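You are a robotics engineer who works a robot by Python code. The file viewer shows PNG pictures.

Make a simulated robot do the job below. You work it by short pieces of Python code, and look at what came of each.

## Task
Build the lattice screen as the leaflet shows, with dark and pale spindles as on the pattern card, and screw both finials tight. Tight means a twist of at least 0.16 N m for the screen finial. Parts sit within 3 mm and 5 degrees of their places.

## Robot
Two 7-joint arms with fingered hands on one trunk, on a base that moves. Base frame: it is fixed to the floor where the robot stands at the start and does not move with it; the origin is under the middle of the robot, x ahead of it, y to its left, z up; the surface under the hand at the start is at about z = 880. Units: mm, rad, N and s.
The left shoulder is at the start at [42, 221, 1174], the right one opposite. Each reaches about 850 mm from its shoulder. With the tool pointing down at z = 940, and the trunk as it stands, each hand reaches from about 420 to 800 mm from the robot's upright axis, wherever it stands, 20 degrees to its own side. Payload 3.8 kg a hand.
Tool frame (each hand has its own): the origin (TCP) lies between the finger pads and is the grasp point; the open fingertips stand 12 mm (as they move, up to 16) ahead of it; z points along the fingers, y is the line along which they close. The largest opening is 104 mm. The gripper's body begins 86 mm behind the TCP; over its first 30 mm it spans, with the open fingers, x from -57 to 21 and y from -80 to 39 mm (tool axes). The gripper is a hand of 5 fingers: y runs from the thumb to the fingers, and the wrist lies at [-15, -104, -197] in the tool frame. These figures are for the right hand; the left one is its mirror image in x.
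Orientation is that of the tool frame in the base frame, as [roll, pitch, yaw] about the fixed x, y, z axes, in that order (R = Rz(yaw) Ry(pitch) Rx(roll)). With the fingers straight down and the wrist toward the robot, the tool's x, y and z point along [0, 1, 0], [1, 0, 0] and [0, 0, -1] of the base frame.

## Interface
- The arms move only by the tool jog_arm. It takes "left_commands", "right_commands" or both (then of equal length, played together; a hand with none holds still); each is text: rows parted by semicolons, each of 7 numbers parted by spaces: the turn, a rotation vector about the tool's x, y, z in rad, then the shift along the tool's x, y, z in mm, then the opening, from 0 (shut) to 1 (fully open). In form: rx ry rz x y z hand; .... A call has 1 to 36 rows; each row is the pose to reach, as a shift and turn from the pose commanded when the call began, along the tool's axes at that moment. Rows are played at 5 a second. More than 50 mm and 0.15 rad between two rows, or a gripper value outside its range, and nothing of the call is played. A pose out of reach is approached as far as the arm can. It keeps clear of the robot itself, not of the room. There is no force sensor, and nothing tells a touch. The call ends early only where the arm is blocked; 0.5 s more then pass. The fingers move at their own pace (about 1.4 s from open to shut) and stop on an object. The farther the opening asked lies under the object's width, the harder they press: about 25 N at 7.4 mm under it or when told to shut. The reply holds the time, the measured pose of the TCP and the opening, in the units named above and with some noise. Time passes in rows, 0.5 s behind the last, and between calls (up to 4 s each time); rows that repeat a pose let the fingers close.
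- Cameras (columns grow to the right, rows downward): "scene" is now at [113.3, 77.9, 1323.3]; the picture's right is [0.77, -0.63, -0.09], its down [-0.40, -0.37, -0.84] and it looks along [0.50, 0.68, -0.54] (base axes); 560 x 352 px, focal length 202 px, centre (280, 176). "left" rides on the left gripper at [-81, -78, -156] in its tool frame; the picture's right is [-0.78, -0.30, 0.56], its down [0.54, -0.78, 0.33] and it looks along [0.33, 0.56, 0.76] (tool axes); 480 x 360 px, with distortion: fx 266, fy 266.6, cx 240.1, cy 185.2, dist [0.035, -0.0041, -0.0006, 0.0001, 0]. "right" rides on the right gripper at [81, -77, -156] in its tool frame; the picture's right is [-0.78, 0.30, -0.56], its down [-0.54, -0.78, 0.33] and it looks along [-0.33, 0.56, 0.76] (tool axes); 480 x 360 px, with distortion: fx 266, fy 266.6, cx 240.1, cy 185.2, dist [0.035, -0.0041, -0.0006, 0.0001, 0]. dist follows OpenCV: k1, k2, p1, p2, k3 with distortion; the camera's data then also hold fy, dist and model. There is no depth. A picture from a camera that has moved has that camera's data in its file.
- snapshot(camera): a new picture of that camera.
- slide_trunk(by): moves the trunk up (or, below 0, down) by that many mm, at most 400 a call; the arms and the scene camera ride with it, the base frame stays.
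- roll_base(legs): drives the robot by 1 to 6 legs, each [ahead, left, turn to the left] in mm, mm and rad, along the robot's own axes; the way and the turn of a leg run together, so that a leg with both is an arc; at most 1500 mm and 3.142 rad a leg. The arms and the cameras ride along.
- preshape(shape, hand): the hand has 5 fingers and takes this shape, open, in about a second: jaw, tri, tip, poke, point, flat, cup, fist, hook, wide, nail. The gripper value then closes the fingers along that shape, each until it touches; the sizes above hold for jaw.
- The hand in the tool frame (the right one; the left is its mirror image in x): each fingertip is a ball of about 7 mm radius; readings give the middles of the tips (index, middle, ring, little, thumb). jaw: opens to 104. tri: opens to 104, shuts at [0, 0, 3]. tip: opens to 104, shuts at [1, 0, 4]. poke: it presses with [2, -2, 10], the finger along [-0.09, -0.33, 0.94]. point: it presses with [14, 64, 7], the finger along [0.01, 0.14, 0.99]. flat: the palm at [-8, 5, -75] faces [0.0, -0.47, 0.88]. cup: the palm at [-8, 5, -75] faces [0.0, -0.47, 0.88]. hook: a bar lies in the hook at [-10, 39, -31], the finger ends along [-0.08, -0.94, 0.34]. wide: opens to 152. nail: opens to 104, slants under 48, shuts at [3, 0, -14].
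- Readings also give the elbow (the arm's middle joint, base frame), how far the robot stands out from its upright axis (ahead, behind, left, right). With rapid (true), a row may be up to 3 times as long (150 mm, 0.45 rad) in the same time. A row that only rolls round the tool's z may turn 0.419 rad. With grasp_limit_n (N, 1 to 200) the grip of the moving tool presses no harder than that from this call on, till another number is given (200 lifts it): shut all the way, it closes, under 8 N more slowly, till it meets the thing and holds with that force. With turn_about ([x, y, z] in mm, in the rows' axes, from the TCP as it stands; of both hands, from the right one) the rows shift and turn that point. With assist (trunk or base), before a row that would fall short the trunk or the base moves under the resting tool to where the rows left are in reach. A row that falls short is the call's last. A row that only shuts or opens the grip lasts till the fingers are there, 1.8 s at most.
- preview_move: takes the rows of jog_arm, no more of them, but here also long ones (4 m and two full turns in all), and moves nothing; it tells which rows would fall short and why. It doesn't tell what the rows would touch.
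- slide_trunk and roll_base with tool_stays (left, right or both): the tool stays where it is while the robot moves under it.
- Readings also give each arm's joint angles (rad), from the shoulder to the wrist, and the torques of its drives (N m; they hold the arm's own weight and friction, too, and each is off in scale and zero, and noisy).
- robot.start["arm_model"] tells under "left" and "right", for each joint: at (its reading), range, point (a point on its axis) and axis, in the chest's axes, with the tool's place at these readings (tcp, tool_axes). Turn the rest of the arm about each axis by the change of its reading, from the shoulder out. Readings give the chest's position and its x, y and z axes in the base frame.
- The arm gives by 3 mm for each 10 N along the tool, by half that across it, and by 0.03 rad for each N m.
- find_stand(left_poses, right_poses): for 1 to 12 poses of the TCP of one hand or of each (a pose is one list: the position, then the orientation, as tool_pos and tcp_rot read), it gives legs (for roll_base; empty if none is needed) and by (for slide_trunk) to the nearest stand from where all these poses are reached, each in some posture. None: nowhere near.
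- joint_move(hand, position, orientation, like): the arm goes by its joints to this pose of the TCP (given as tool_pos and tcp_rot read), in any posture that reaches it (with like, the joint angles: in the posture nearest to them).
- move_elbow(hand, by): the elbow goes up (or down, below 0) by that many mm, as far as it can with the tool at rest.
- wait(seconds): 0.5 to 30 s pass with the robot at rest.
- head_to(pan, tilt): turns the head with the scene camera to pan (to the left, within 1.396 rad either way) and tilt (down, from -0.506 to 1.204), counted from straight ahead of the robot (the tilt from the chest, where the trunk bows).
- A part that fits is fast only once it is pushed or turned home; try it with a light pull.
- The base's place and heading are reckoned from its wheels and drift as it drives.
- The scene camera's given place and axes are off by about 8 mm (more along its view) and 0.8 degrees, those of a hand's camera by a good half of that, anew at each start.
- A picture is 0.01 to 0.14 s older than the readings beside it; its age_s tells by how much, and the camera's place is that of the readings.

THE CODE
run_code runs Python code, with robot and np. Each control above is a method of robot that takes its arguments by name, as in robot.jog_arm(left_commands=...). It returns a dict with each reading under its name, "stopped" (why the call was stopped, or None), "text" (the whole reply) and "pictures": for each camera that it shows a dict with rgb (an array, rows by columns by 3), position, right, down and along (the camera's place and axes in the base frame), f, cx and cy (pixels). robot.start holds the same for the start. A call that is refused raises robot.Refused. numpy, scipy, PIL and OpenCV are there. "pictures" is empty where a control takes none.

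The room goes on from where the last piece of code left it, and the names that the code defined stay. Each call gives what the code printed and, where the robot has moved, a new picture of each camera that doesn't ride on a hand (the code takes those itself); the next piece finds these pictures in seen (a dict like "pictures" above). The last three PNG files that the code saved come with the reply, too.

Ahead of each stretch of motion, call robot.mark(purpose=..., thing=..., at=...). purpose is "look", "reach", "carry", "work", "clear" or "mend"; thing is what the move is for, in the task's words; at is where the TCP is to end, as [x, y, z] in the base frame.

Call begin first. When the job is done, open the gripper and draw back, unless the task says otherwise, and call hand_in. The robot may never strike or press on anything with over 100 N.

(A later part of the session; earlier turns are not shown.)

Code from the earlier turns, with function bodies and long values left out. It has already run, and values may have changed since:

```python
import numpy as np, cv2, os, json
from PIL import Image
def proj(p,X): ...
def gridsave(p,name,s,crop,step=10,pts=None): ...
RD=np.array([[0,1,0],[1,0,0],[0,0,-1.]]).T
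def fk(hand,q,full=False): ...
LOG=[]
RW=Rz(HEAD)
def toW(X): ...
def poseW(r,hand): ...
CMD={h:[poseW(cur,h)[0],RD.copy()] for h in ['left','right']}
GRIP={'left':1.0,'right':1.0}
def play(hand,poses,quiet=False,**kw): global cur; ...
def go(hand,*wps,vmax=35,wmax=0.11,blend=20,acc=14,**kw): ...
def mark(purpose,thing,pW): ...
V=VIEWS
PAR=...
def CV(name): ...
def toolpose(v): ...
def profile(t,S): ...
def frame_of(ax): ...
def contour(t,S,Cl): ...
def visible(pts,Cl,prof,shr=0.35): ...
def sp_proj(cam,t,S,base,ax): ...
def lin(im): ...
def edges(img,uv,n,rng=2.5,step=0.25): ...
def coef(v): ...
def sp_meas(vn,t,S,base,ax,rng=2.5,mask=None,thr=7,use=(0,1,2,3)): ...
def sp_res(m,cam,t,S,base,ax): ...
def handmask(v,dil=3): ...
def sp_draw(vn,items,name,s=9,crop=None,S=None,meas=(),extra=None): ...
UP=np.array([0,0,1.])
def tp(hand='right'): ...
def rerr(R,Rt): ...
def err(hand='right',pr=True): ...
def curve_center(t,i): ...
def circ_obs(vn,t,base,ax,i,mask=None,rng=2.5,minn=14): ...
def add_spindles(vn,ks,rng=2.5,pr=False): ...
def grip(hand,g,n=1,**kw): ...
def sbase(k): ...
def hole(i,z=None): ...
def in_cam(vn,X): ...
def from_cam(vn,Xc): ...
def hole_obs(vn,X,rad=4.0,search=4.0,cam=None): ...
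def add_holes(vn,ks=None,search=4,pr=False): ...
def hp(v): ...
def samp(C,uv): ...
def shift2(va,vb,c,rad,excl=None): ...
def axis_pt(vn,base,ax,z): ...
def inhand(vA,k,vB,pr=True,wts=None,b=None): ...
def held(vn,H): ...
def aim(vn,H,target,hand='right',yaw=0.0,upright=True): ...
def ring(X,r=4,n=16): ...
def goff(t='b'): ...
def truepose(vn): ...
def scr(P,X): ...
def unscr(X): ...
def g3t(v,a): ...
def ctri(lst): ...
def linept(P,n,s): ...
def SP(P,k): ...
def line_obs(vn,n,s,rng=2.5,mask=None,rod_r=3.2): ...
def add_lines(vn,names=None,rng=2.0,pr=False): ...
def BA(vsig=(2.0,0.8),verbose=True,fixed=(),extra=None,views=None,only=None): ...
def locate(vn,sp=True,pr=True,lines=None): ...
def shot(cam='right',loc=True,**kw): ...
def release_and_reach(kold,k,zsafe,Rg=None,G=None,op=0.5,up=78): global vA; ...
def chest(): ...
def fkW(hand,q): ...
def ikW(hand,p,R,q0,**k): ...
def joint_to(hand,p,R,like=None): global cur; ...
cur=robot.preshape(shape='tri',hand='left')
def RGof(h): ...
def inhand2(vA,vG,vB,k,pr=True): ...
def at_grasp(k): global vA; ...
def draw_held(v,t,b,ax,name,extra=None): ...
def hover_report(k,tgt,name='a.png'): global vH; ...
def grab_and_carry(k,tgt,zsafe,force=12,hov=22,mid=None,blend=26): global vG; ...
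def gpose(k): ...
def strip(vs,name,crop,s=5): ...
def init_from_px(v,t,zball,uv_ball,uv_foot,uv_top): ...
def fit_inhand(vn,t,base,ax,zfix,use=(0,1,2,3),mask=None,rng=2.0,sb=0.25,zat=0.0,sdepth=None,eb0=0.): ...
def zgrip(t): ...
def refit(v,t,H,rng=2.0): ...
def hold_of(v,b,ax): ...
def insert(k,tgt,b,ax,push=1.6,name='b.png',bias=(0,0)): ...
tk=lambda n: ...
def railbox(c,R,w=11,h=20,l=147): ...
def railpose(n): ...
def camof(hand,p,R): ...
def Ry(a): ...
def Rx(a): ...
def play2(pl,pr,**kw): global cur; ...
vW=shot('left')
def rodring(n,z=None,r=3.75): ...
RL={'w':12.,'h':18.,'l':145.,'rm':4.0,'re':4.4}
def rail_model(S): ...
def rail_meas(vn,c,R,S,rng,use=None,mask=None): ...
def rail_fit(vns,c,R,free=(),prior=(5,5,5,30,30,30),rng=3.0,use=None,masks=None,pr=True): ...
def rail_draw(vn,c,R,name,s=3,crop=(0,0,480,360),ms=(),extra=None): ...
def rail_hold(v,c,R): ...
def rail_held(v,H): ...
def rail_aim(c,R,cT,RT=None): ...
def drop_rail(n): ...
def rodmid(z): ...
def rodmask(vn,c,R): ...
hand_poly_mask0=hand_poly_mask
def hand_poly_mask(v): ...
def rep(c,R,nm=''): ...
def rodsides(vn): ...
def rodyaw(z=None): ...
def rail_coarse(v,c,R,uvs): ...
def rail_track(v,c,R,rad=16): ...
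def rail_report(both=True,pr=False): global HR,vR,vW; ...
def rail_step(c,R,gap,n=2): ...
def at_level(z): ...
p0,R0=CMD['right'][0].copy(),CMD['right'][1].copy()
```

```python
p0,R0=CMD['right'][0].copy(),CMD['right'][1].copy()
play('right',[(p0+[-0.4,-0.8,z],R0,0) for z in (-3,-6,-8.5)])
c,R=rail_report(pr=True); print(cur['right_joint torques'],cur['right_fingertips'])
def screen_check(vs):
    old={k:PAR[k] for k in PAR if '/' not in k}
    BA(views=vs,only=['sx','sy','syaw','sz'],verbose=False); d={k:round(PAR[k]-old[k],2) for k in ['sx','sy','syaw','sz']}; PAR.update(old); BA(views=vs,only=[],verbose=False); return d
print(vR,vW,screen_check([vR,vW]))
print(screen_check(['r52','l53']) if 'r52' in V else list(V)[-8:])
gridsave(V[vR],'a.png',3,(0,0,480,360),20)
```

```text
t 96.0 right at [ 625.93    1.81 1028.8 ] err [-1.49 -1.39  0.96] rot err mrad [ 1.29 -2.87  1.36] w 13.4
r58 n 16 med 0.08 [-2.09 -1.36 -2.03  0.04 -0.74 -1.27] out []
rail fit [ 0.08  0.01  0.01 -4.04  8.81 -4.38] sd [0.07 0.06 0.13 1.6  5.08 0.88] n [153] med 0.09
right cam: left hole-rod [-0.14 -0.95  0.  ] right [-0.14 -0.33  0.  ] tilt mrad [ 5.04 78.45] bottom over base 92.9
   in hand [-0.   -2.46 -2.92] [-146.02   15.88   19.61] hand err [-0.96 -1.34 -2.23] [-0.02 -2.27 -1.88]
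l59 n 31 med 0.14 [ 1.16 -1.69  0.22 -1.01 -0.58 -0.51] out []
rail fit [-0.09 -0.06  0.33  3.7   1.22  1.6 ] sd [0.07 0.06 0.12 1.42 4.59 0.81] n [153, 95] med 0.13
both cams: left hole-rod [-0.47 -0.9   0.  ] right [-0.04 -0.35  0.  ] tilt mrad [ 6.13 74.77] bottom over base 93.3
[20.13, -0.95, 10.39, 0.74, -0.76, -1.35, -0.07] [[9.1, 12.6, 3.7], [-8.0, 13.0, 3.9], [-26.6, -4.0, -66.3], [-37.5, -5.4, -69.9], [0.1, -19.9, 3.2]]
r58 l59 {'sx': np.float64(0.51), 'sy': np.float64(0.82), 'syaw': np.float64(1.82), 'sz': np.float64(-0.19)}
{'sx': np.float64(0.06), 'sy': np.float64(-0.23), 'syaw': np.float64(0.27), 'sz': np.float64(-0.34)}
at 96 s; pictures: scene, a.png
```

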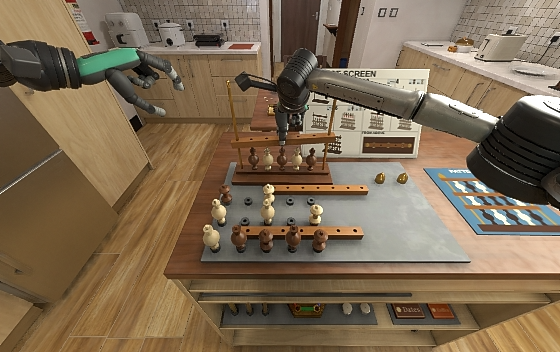

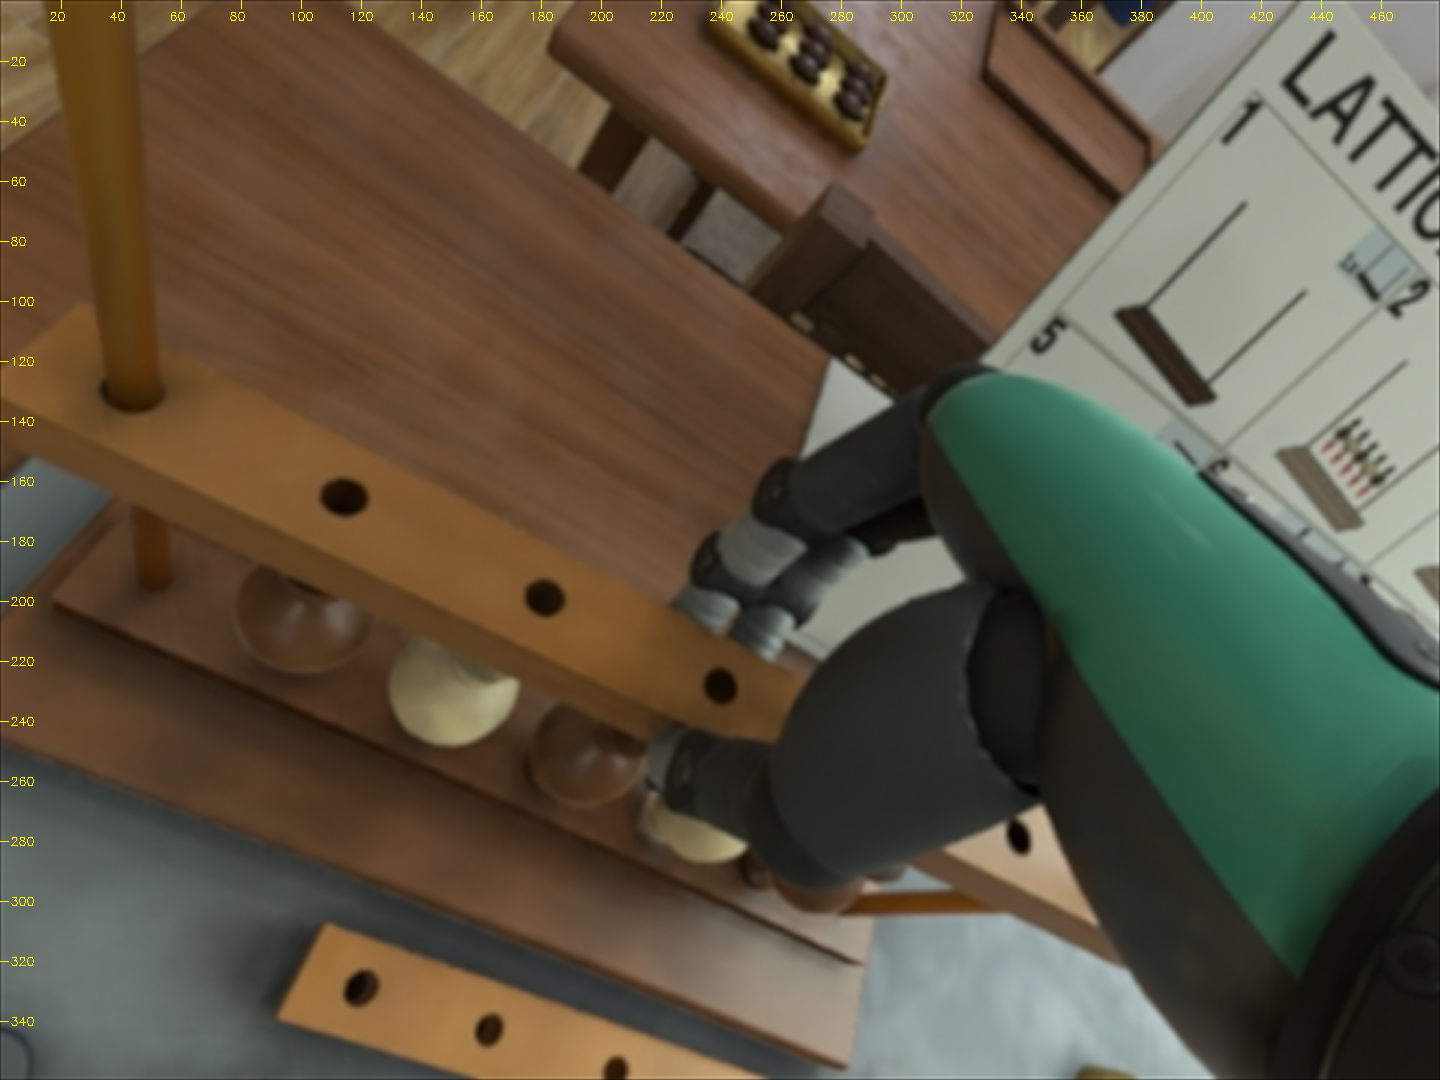

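```python
p0,R0=CMD['right'][0].copy(),CMD['right'][1].copy()
RP=Rx(-0.17)@RD
top=c+R@[0,-66,0]; print(top)
PT_=top+[1.0,0,0]-RP@[0,0,4.]+[0,0,8.2]
mark('mend','rail',PT_-[0,0,9])
play('right',[(p0+[0,0,-1.5],R0,0.36)],quiet=True)
go('right',(p0+[0,-4,30],None,0.36),(PT_+[0,0,12],RP,0.15),(PT_+[0,0,4],RP,0.0),vmax=16,wmax=0.06,acc=7,blend=10)
print(cur['right_fingertips'],cur['right_joint torques'])
def left_rail(c,R,rng=4,name='b.png',pr=True):
    global vW
    vW=shot('left',loc=False); V[vW]['extra_mask']=rodmask(vW,c,R); locate(vW,pr=False,lines=['SF','ML','MB','DL','DR'])
    (c,R,S),ms=rail_fit([vW],c,R,rng=rng,prior=(0.5,0.5,10,50,20,3),pr=False); rep(c,R,'left cam:')
    sp_draw(vW,[('b',hole(i),UP) for i in range(1,6)],name,6,(295,100,460,300),extra=proj(CV(vW),c+rail_model(RL)[0]@R.T))
    return c,R
c,R=left_rail(c,R)
```

```text
[ 623.63  -64.12 1033.73]
t 99.7 right at [ 624.8   -65.03 1050.5 ] err [ 0.17 -1.59  0.63] rot err mrad [ 1.   -0.58  3.3 ] w 6.9
[[8.8, 11.8, 3.8], [-9.1, 8.9, 4.4], [-25.1, -7.0, -54.5], [-35.4, -7.7, -61.2], [0.1, -11.3, 3.3]] [16.32, 0.5, 7.75, -0.15, -0.48, -0.16, -0.22]
left cam: left hole-rod [-0.35 -1.11  0.  ] right [ 0.26 -0.61  0.  ] tilt mrad [ 7.86 72.6 ] bottom over base 93.6
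at 100 s; pictures: scene, b.png
```

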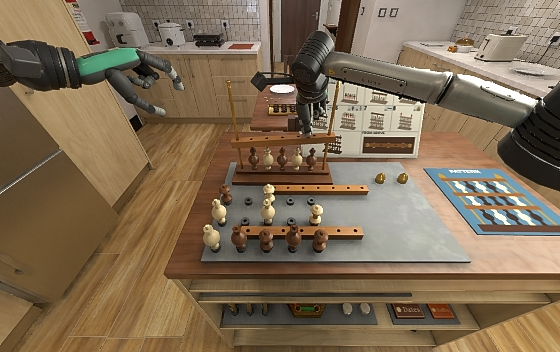

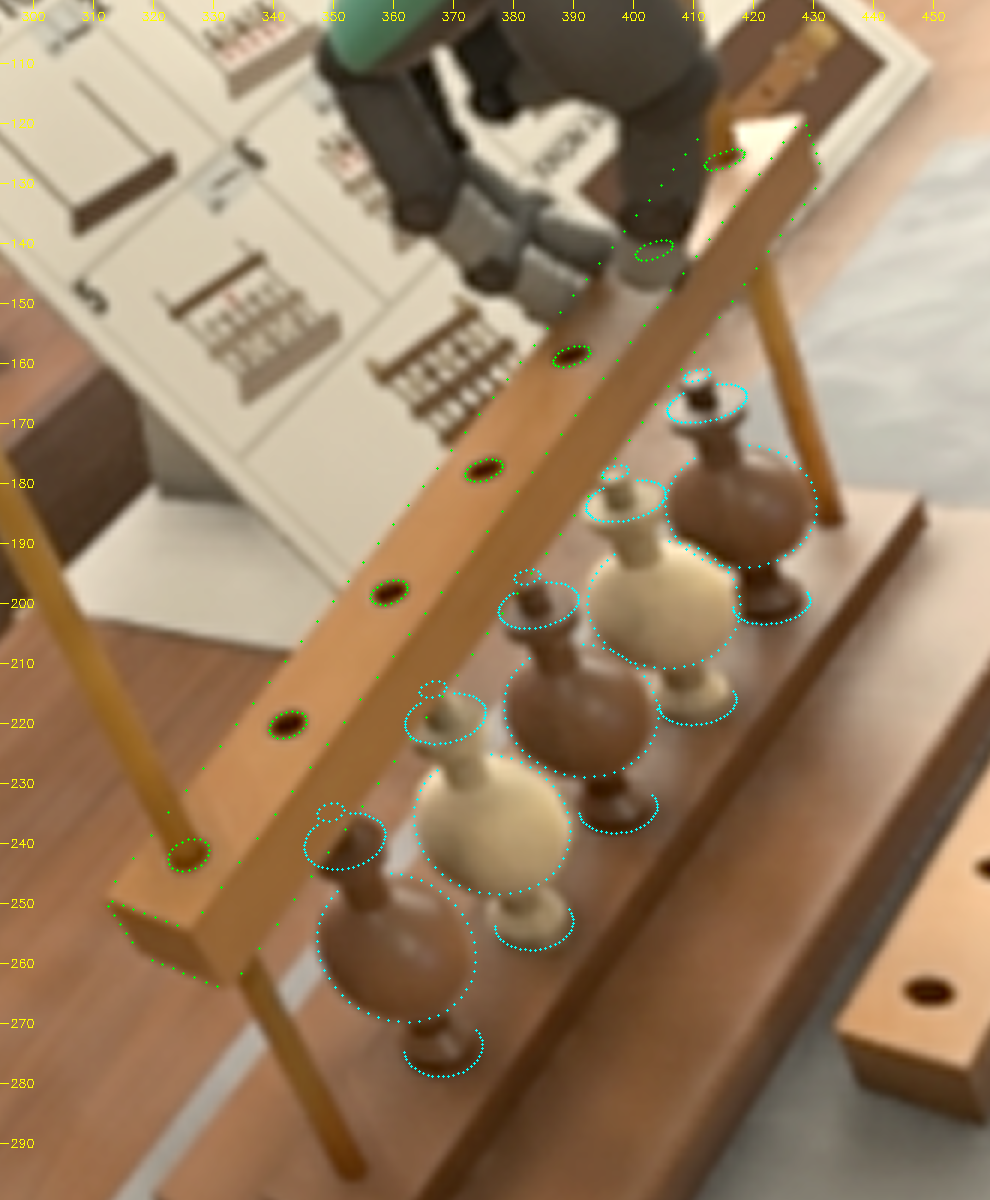

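```python
play('right',[(PT_+[0,1,z],RP,0) for z in (1,-1.5,-4,-6.5,-9)]); print(cur['right_fingertips'],cur['right_joint torques'])
c,R=left_rail(c,R)
```

```text
t 101.3 right at [ 626.52  -64.78 1047.8 ] err [ 1.9  -2.34 10.93] rot err mrad [  6.94 -19.34  -2.55] w 0.1
[[7.5, 7.0, 4.4], [-10.2, -8.1, -4.3], [-25.3, -5.6, -64.8], [-35.7, -5.8, -69.2], [0.7, 7.7, -2.7]] [5.07, -0.9, 0.73, 2.8, 2.72, 1.33, -0.36]
left cam: left hole-rod [-0.24 -1.22  0.  ] right [-0.22 -0.7   0.  ] tilt mrad [ 5.3  73.64] bottom over base 93.7
at 101 s; pictures: scene, b.png
```

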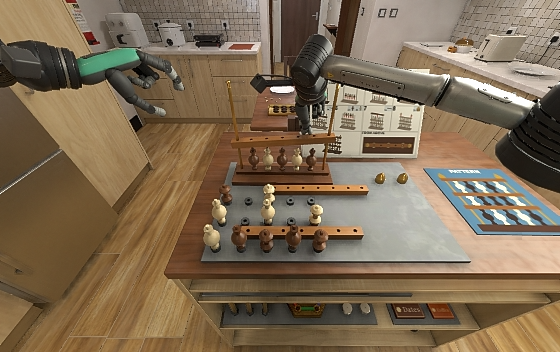

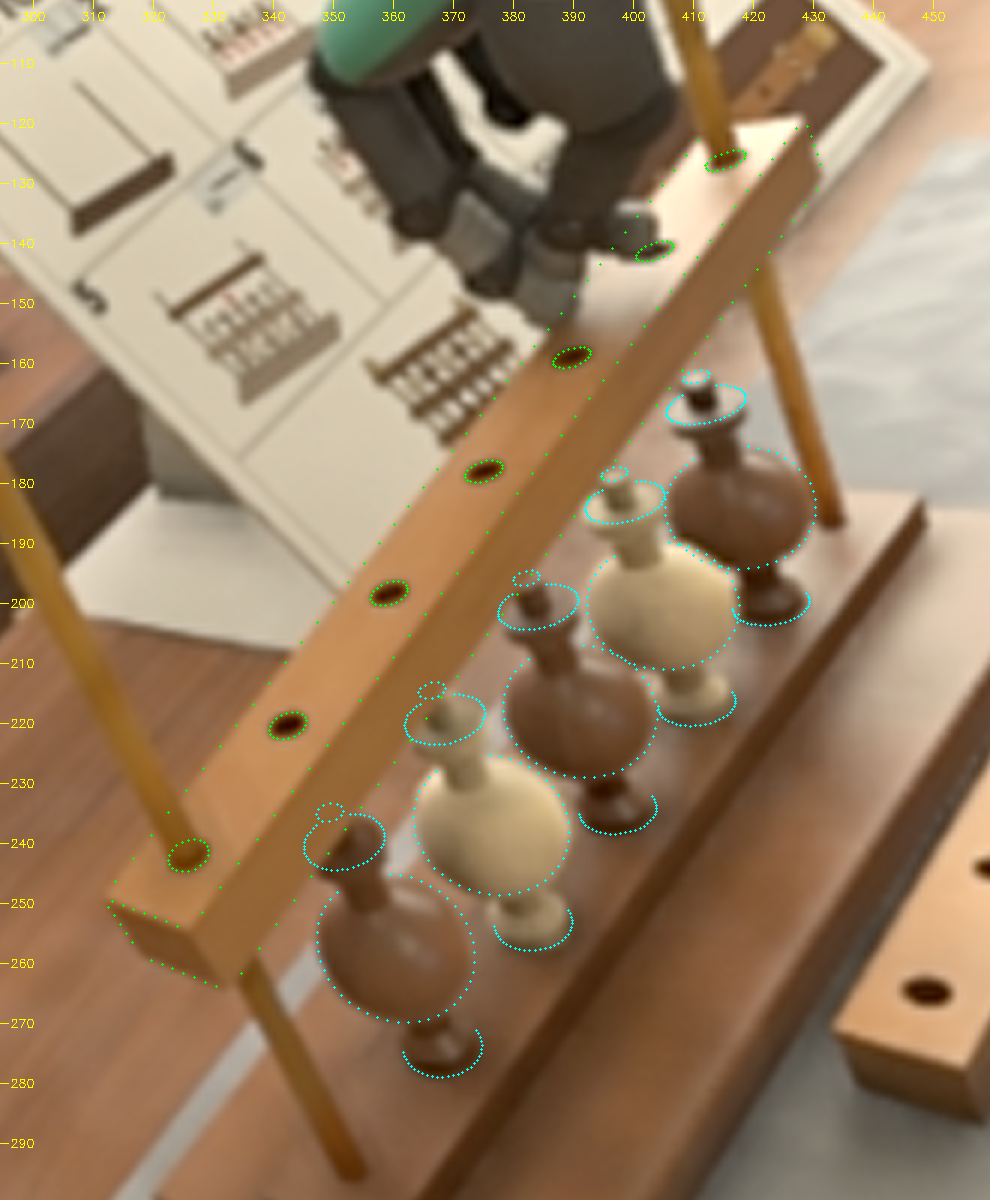

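```python
def Jw(hand,r):
    q=np.array(r[hand+'_joint angles']); c_,C=toW(r['chest position']),RW.T@np.array(r['chest axes']).T
    p,T,pts,axs=fk(hand,q,True); return (np.cross(axs,p-pts)@C.T)/1000,axs@C.T
base=np.array(LOG[-2]['right_joint torques'])
for r in LOG[-14:]:
    Jv,Jr=Jw('right',r); dt=np.array(r['right_joint torques'])-base
    F=np.linalg.lstsq(Jv,dt,rcond=None)[0]
    print(r['clock'],poseW(r,'right')[0],r['right_joint torques'],'F',F,'res',dt-Jv@F)
print(Jw('right',cur)[0])
v=shot('right',loc=False); gridsave(V[v],'a.png',3,(0,0,480,360),20)
a=gridsave(V[vW],None,16,(305,225,350,270),5); b=gridsave(V[vW],None,16,(395,108,440,153),5); Image.fromarray(np.hstack([a,b])).save('b.png')
```

```text
84.3 [ 626.78    0.01 1195.5 ] [17.55, 1.87, 7.16, 0.04, -0.55, -0.5, -0.11] F [-0.08 -1.72  1.46] res [ 0.37  0.32 -0.8   0.64  0.27 -0.52  0.16]
85.6 [ 624.66    2.47 1193.1 ] [10.34, 0.41, 2.88, 0.24, 0.58, 0.83, -0.26] F [ -1.56  -1.53 -11.17] res [ 0.61  0.03 -1.16  0.35  0.26 -0.34  0.14]
86.7 [ 624.01    1.62 1197.2 ] [17.94, 1.18, 6.75, 0.05, -0.6, -0.55, -0.11] F [ 0.28 -0.86  1.58] res [ 0.69  0.03 -1.35  0.5   0.16 -0.37  0.12]
87.3 [ 627.25    3.21 1199.7 ] [18.01, 1.6, 6.52, -0.2, -0.71, -0.59, -0.08] F [ 0.93 -1.33  1.61] res [ 0.75  0.04 -1.47  0.52  0.22 -0.41  0.16]
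87.8 [ 625.18    2.85 1195.  ] [17.45, 1.83, 6.99, 0.15, -0.68, -0.51, -0.09] F [ 0.04 -1.64  1.22] res [ 0.41  0.31 -0.9   0.76  0.13 -0.52  0.17]
89.1 [ 626.52    1.33 1191.9 ] [17.23, 1.72, 6.73, 0.25, -0.69, -0.55, -0.04] F [ 0.24 -1.43  0.74] res [ 0.47  0.31 -1.02  0.84  0.09 -0.55  0.22]
91.9 [ 627.18    1.46 1025.  ] [10.01, -0.95, 3.61, 1.87, 1.04, 0.01, -0.12] F [-4.04  1.37 -9.85] res [ 0.19  0.32 -0.41  0.55 -0.12 -0.51  0.2 ]
92.8 [ 627.36    0.99 1025.5 ] [15.82, 0.22, 8.05, 0.97, -0.27, -0.66, -0.02] F [-1.49  0.71  0.  ] res [-0.26  0.47  0.25  0.5  -0.12 -0.49  0.19]
94.0 [ 625.6     1.38 1025.9 ] [24.1, -0.36, 13.16, 0.83, -1.54, -1.85, 0.1] F [ 0.68  2.23 12.97] res [ 0.01  0.23 -0.13  0.41 -0.22 -0.31  0.09]
95.1 [ 625.95    1.9  1029.2 ] [25.56, -0.29, 14.53, 0.6, -1.5, -2.03, 0.02] F [ 0.81  2.22 15.68] res [-0.13  0.25  0.15  0.2   0.06 -0.29 -0.02]
96.0 [ 625.93    1.81 1028.8 ] [20.13, -0.95, 10.39, 0.74, -0.76, -1.35, -0.07] F [0.57 2.83 6.04] res [ 0.15  0.06 -0.26  0.16 -0.04 -0.17 -0.02]
97.4 [ 626.58    1.52 1026.9 ] [17.03, 1.04, 8.24, 0.84, -0.64, -0.41, -0.14] F [-2.47 -1.11  2.05] res [-0.1   0.43 -0.03  0.62 -0.29 -0.52  0.13]
99.7 [ 624.8   -65.03 1050.5 ] [16.32, 0.5, 7.75, -0.15, -0.48, -0.16, -0.22] F [0. 0. 0.] res [0. 0. 0. 0. 0. 0. 0.]
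101.3 [ 626.52  -64.78 1047.8 ] [5.07, -0.9, 0.73, 2.8, 2.72, 1.33, -0.36] F [-10.    -0.51 -16.9 ] res [ 0.18  0.16 -0.32  0.33 -0.05 -0.31  0.06]
[[ 0.14  0.    0.59]
 [ 0.16 -0.57  0.02]
 [ 0.04  0.19  0.37]
 [-0.24  0.29 -0.02]
 [-0.16  0.11 -0.1 ]
 [-0.1  -0.19 -0.04]
 [ 0.01  0.04  0.  ]]
at 101 s; pictures: a.png, b.png
```

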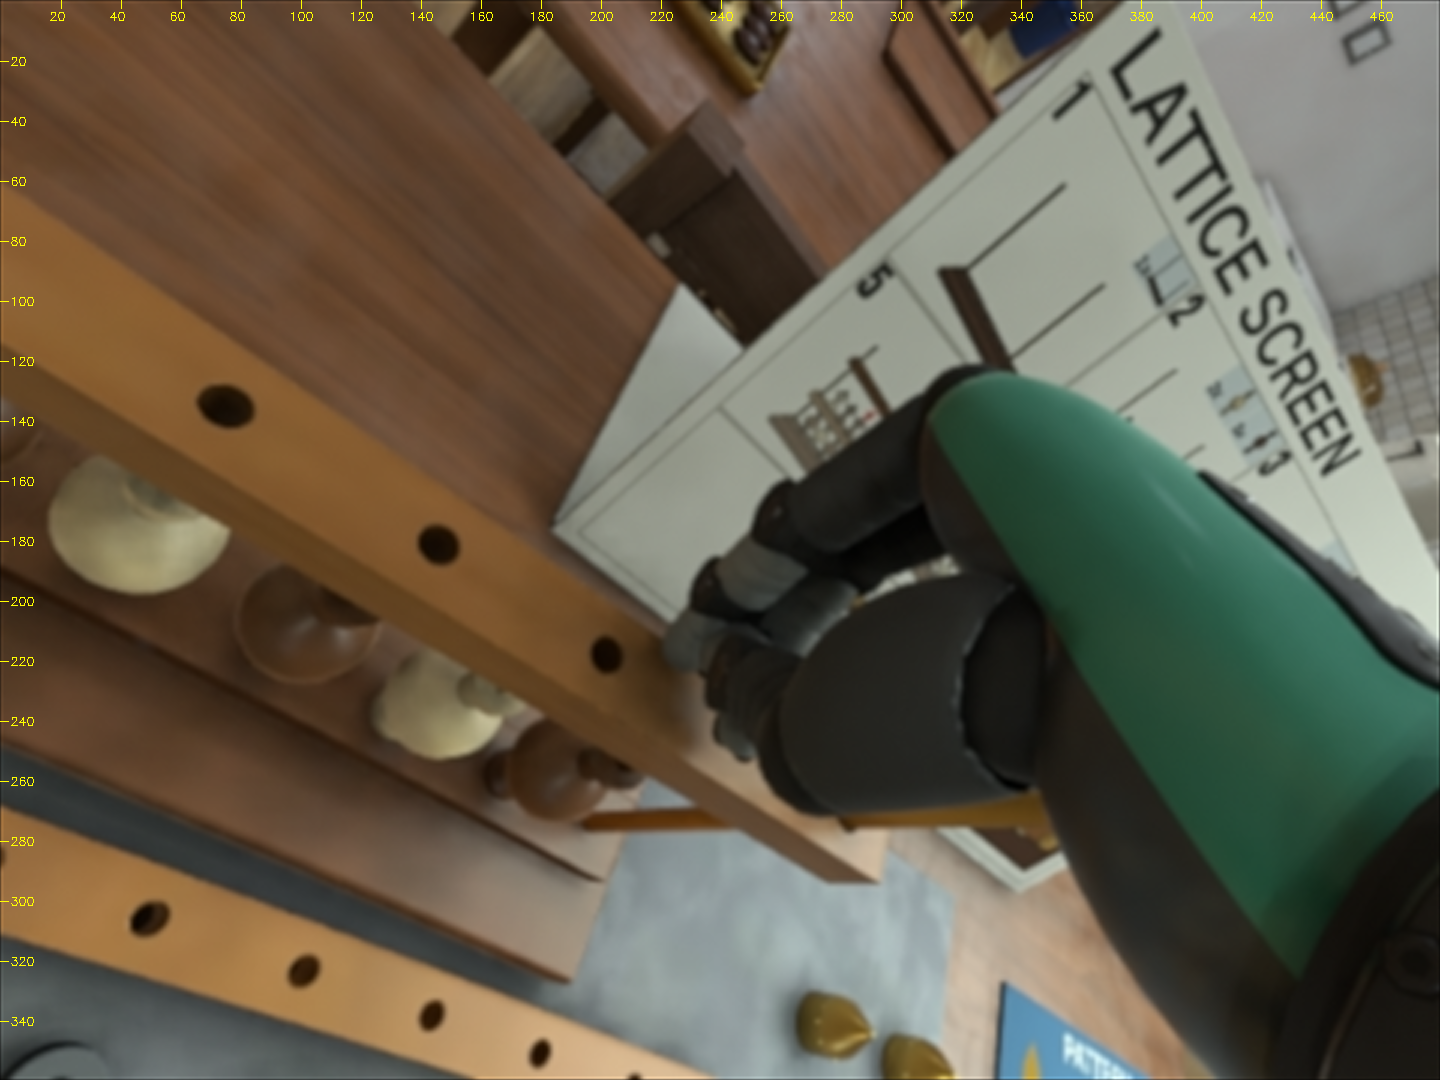

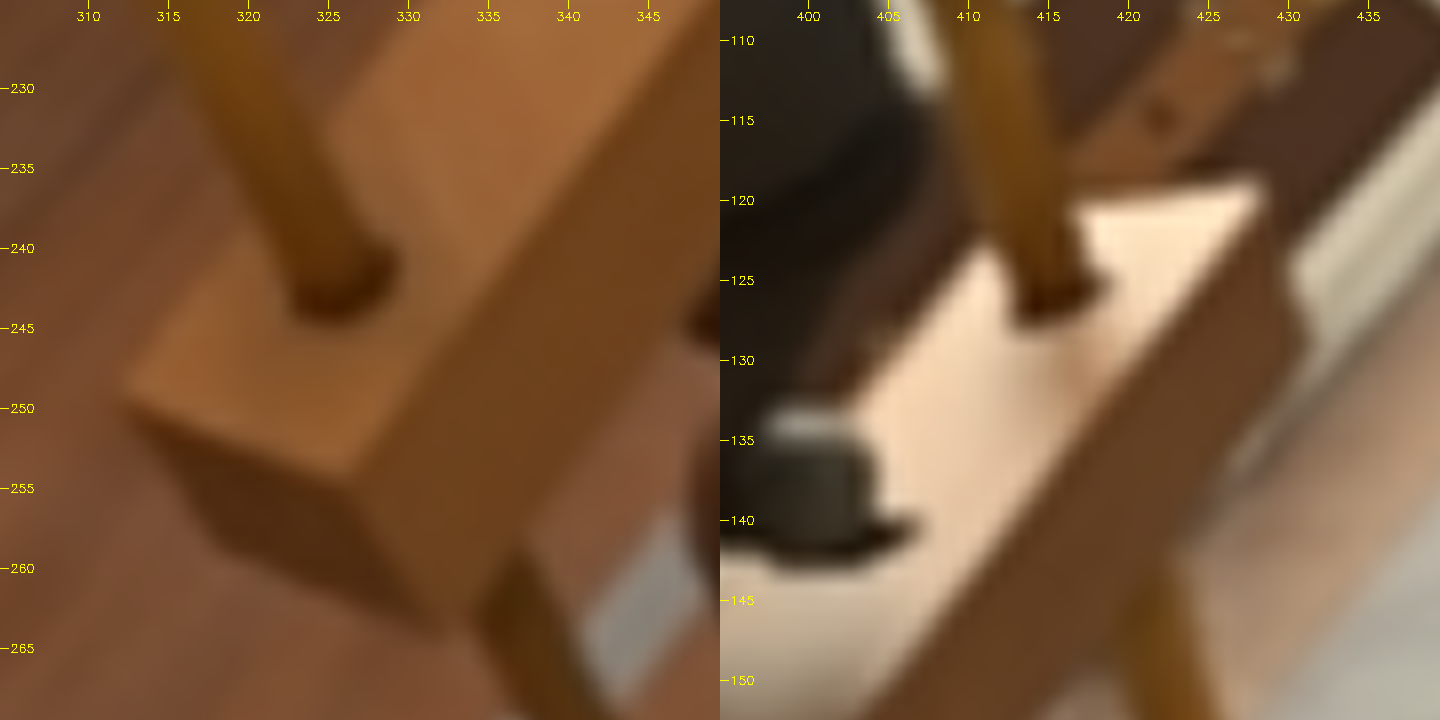

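```python
TBASE=base.copy()
def force(hand='right',tb=None):
    Jv,Jr=Jw(hand,cur); return np.linalg.lstsq(Jv,np.array(cur[hand+'_joint torques'])-(TBASE if tb is None else tb),rcond=None)[0]
play('right',[(PT_+[x,0,z],RP,0) for x,z in ((1.5,-11),(3,-13.5),(4,-16))]); print(force(),cur['right_fingertips'])
c,R=left_rail(c,R)
```

```text
t 102.3 right at [ 631.08  -64.8  1046.7 ] err [ 2.46 -1.36 16.83] rot err mrad [  9.94 -25.27  -0.59] w 0.1
[ -6.45  -0.38 -25.57] [[6.2, 4.3, 2.6], [-10.2, -8.1, -4.3], [-24.9, -3.6, -66.1], [-35.7, -4.4, -69.6], [-0.1, 7.1, -3.6]]
left cam: left hole-rod [-0.04 -1.25  0.  ] right [-0.41 -0.68  0.  ] tilt mrad [ 4.75 75.76] bottom over base 93.7
at 102 s; pictures: scene, b.png
```

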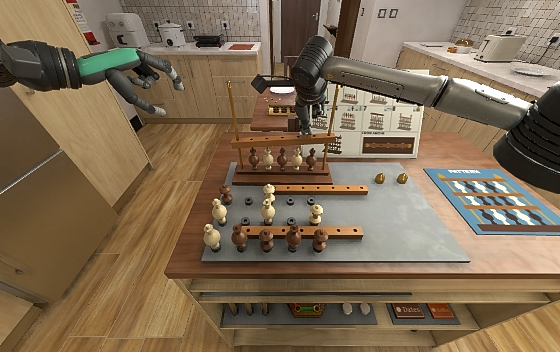

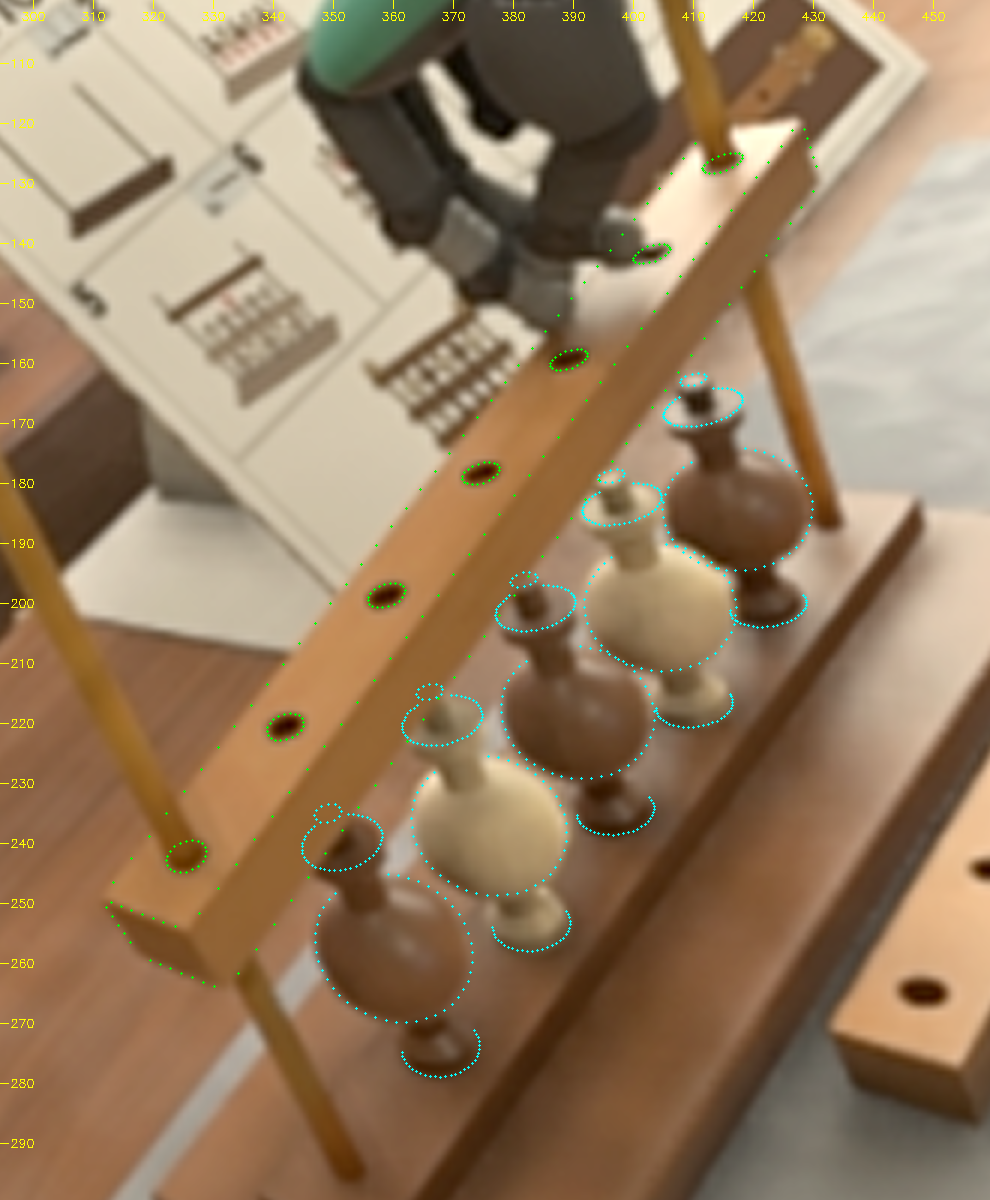

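```python
p0,R0=CMD['right'][0].copy(),CMD['right'][1].copy()
RK=Rx(0.33)@Ry(-0.33)@RD
print('finger dir',RK@[-0.09,-0.33,0.94])
endtop=c+R@[0,-138.5,0]; print(endtop)
TIPK=np.array([2,-2,10.])
PK=endtop-RK@TIPK
mark('mend','rail',PK)
go('right',(p0+[0,0,30],R0,0.1),([535,-75,1072],Ry(-0.2)@RD,0.1),([530,-150,1068],RK,0.1),vmax=25,wmax=0.1,acc=9,blend=18)
cur=robot.preshape(shape='poke',hand='right'); print(cur['right_fingertips'],cur['right_grip_width']); GRIP['right']=1.0
vR=shot('right',loc=False); V[vR]['extra_mask']=rodmask(vR,c,R); locate(vR,lines=['SF','ML','MB','DL','DR'])
vW=shot('left',loc=False); V[vW]['extra_mask']=rodmask(vW,c,R); locate(vW,lines=['SF','ML','MB','DL','DR'])
print(screen_check([vR,vW]))
rail_draw(vR,c,R,'a.png',3,extra=rodsides(vR)); gridsave(V[vW],'b.png',3,(0,0,480,360),20)
```

```text
finger dir [-0.01  0.24 -0.97]
[ 622.94 -136.76 1039.8 ]
t 105.4 right at [ 530.56 -151.66 1067.2 ] err [ 0.56 -1.66 -0.8 ] rot err mrad [3.   1.33 2.66] w 11.2
[[2.2, 4.6, 4.6], [-9.2, -2.8, -41.9], [-24.2, -6.5, -52.6], [-38.8, -10.1, -54.9], [11.1, -0.1, -36.6]] 0.0
r64 n 23 med 0.06 [ 1.4  -0.94 -0.21  0.46 -2.16  0.05] out []
l65 n 35 med 0.10 [ 1.13 -0.83  0.48 -1.58 -1.12 -1.12] out []
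{'sx': np.float64(0.28), 'sy': np.float64(0.84), 'syaw': np.float64(-0.23), 'sz': np.float64(-0.48)}
at 107 s; pictures: scene, a.png, b.png
```

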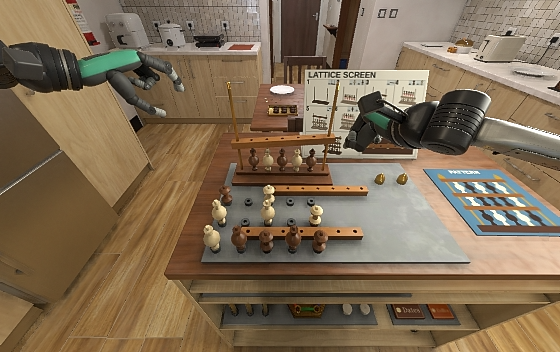

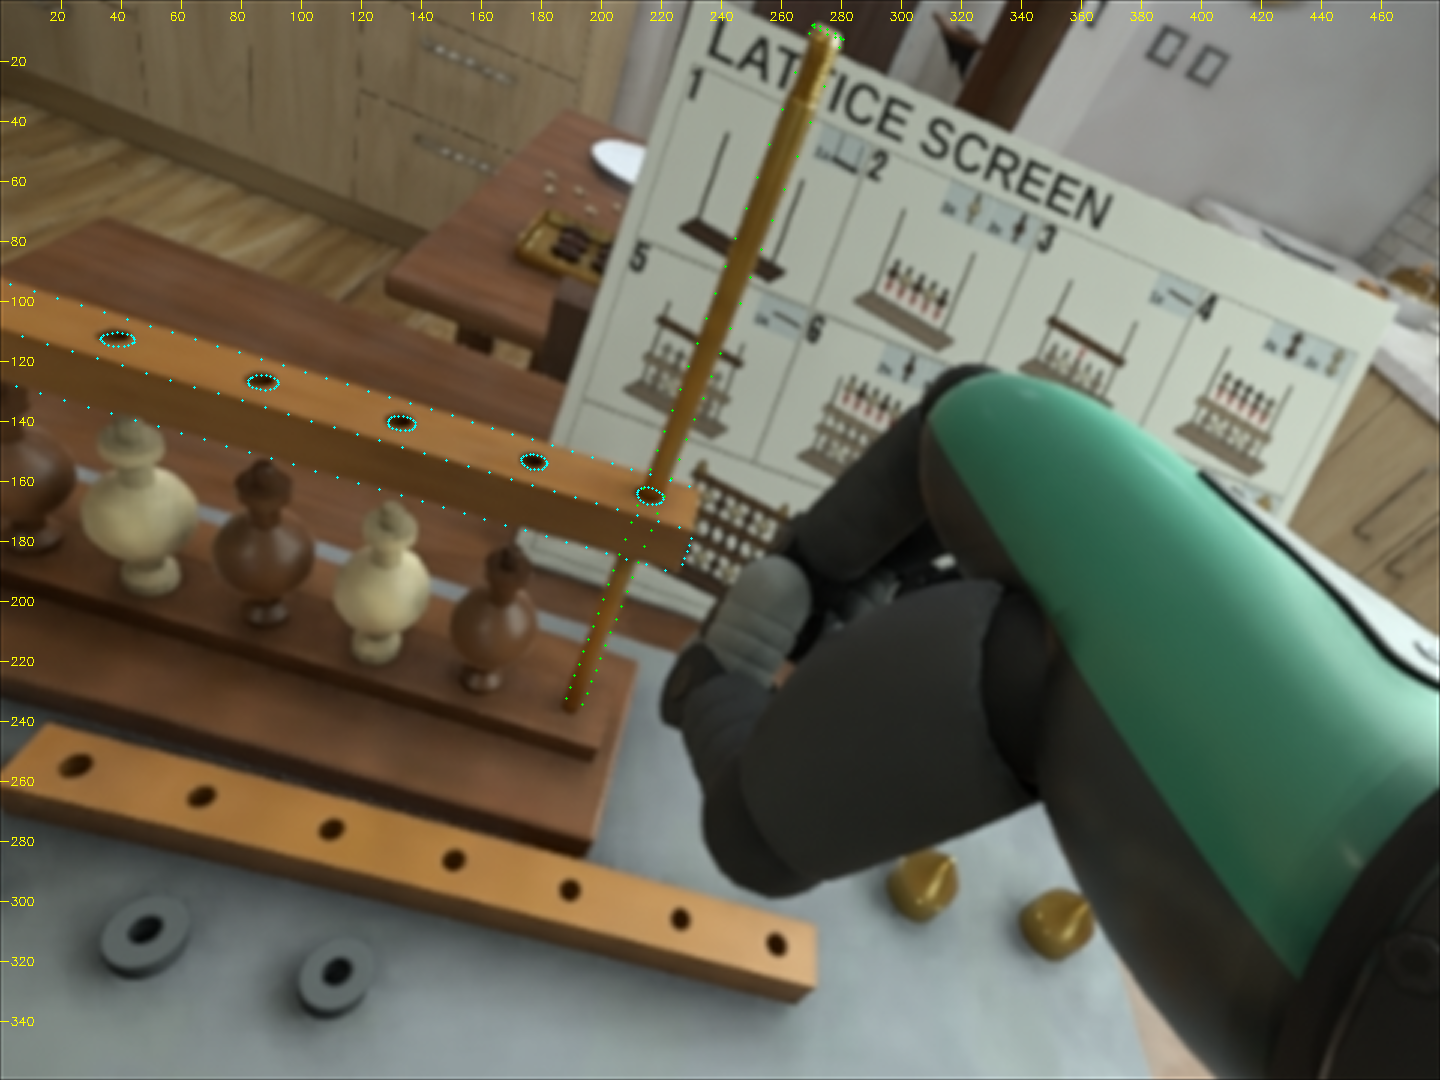

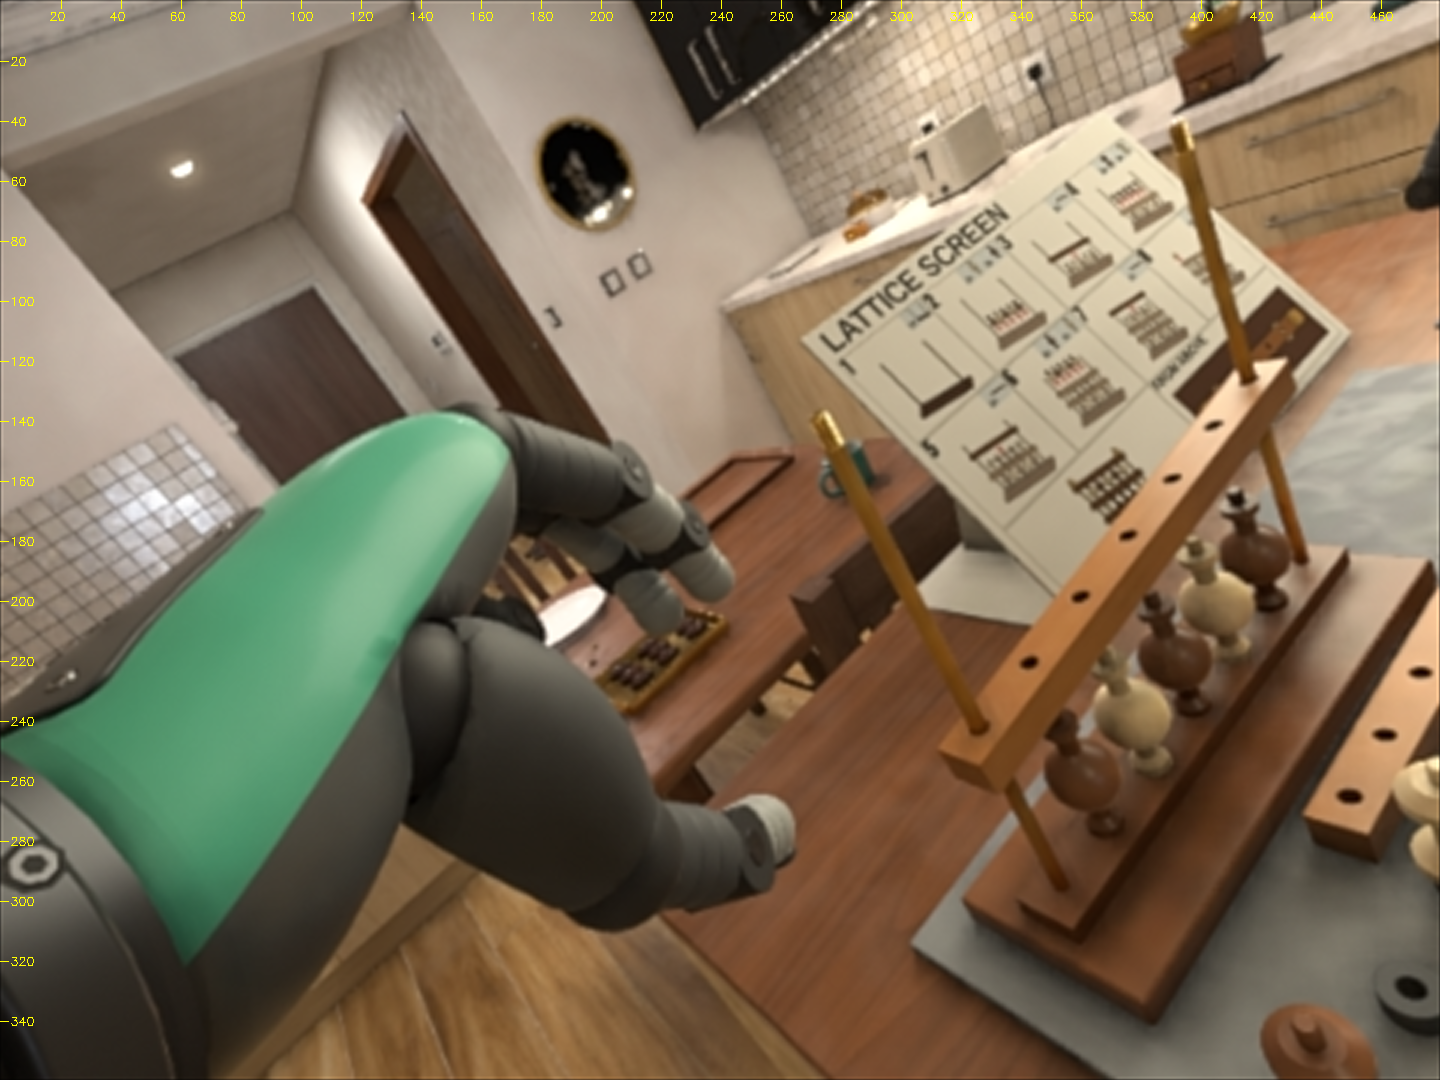

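```python
def screen_update(vs,keys=('sx','sy','syaw')):
    old={k:PAR[k] for k in keys}; BA(views=vs,only=list(keys),verbose=False); print('screen moved',{k:round(float(PAR[k]-old[k]),2) for k in keys})
screen_update([vR,vW,'r58','l59'])
(c,R,S),ms=rail_fit([vR,vW],c,R,rng=2.5,masks={vR:hand_poly_mask0(V[vR])&(np.arange(480)[None]>232)}); rep(c,R)
endtop=c+R@[0,-139.3,0]; print(endtop,linept(PAR,'DR',120))
tipc=np.array([2.2,4.6,4.6]); PK=endtop+[0,0,7.3]-RK@tipc
go('right',(PK+[-25,-4,14],RK,1.0),(PK+[0.5,-1,10],RK),(PK+[0.5,0.5,2.5],RK),vmax=22,acc=8,blend=12)
def tip_report():
    global vR
    vR=shot('right',loc=False); V[vR]['extra_mask']=rodmask(vR,c,R); locate(vR,pr=False,lines=['SF','ML','MB','DL','DR'])
    p,Rt=truepose(vR); X=p+Rt@np.array(cur['right_fingertips'][0]); print('tip on rail',(X-c)@R,'hand err',p-CMD['right'][0]); return X
X=tip_report(); TBASE=np.array(cur['right_joint torques'])
rail_draw(vR,c,R,'a.png',7,(140,150,330,310),extra=np.vstack([rodsides(vR),X]))
c_,R_=left_rail(c,R)
gridsave(V[vW],'b.png',14,(385,85,455,155),10,proj(CV(vW),X))
```

```text
screen moved {'sx': 0.23, 'sy': 0.79, 'syaw': 0.44}
rail fit [-0.4   1.04  0.83  3.06 -4.49  2.86] sd [0.1  0.07 0.09 1.05 4.27 1.17] n [186, 273] med 0.14
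 left hole-rod [-0.84 -0.91  0.  ] right [-0.68 -0.4   0.  ] tilt mrad [ 0.07 72.72] bottom over base 94.6
[ 622.89 -136.56 1040.27] [ 623.63 -126.31 1035.91]
t 108.8 right at [ 617.13 -140.43 1052.3 ] err [-0.41 -1.36  0.24] rot err mrad [1.   2.28 3.98] w 0.0
tip on rail [  -4.4  -141.06    8.85] hand err [-0.82 -1.44 -0.98]
left cam: left hole-rod [-0.69 -1.    0.  ] right [-0.53 -0.52  0.  ] tilt mrad [ 0.89 71.12] bottom over base 94.4
at 109 s; pictures: scene, a.png, b.png
```

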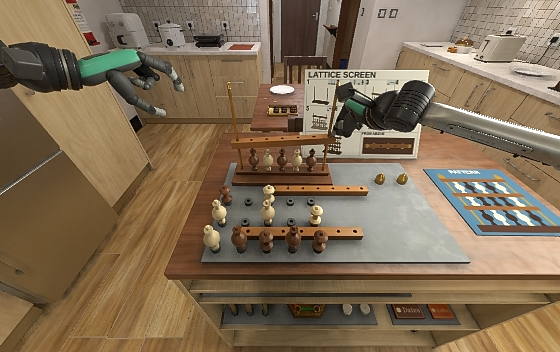

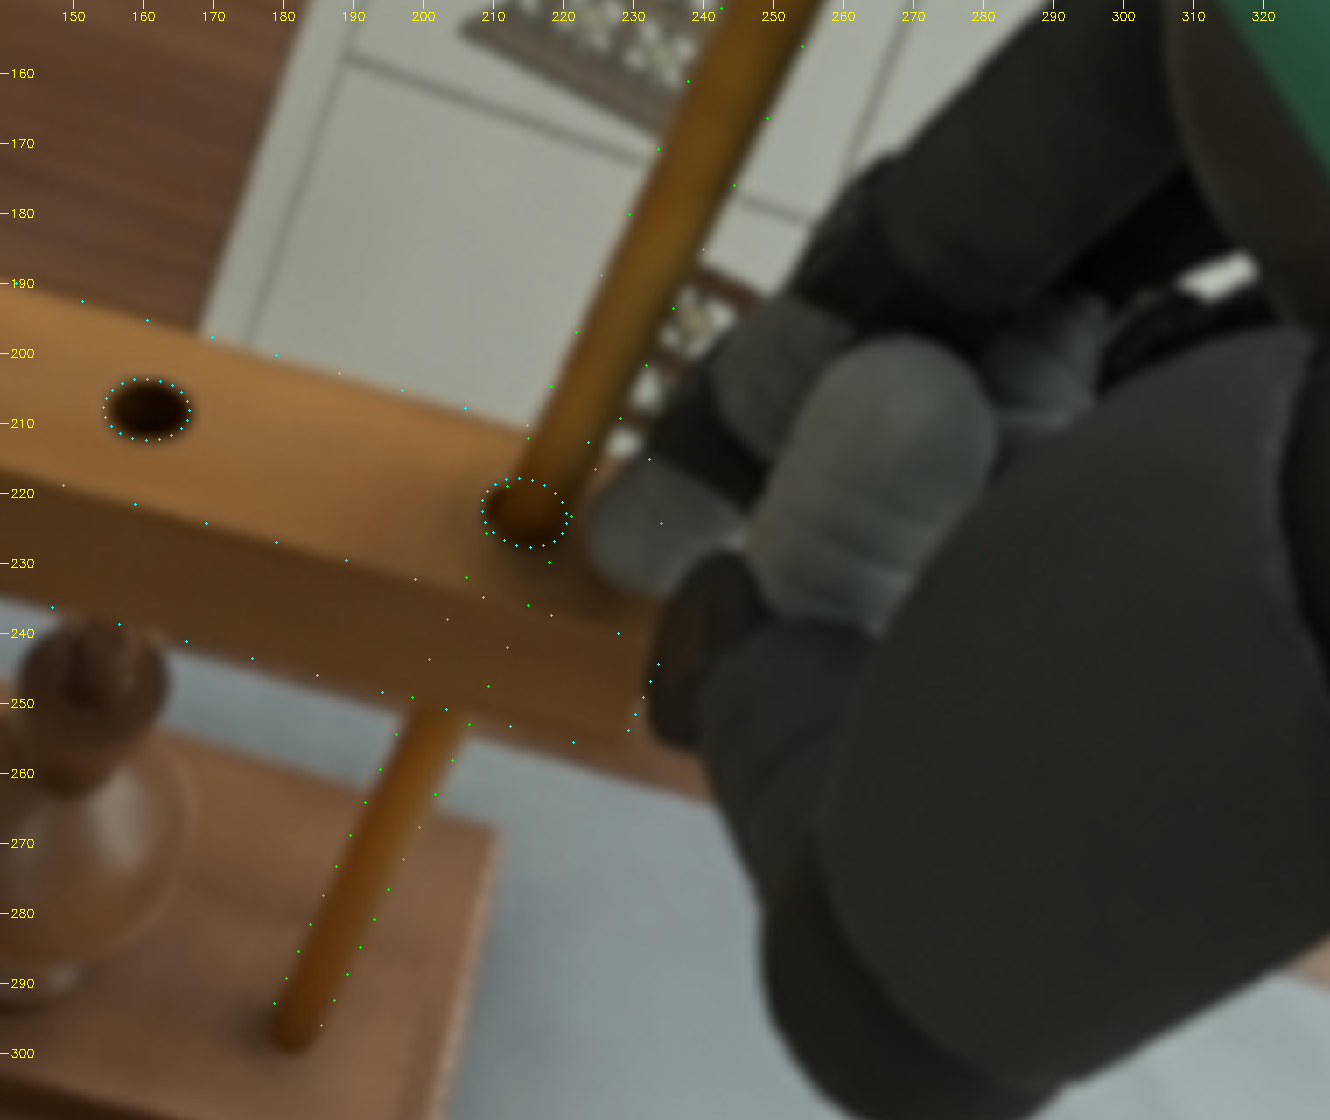

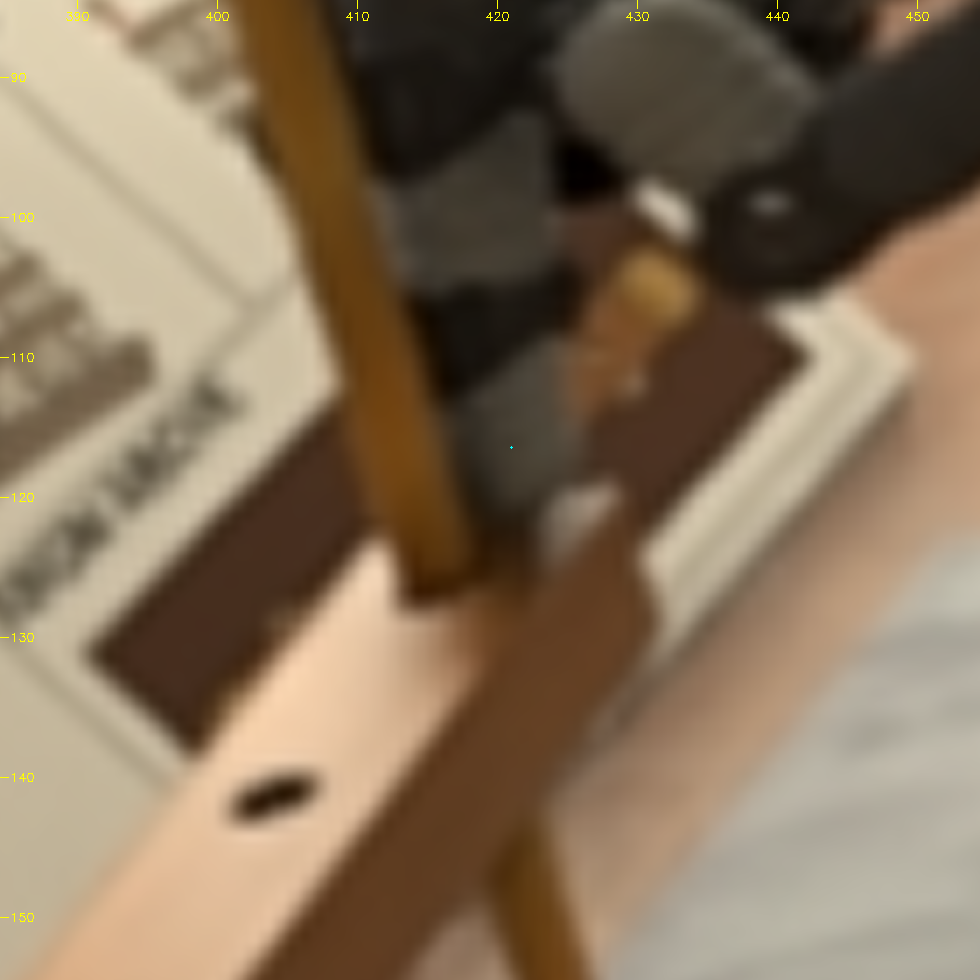

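```python
p0=CMD['right'][0].copy(); PK=p0+[4.2,1.6,-1.85]
play('right',[(PK+[0,0,z],RK,1.0) for z in (1.2,0,-3,-7,-11,-15,-19,-22)]); print(force(),cur['right_fingertips'][0])
v=shot('left',loc=False); gridsave(V[v],'b.png',6,(295,85,460,300),10)
```

```text
t 110.9 right at [ 618.18 -138.54 1051.7 ] err [-3.57 -1.07 23.49] rot err mrad [  8.21 -32.63   1.86] w 0.0
[  3.03   2.82 -31.78] [2.0, -0.9, 3.0]
at 111 s; pictures: scene, b.png
```

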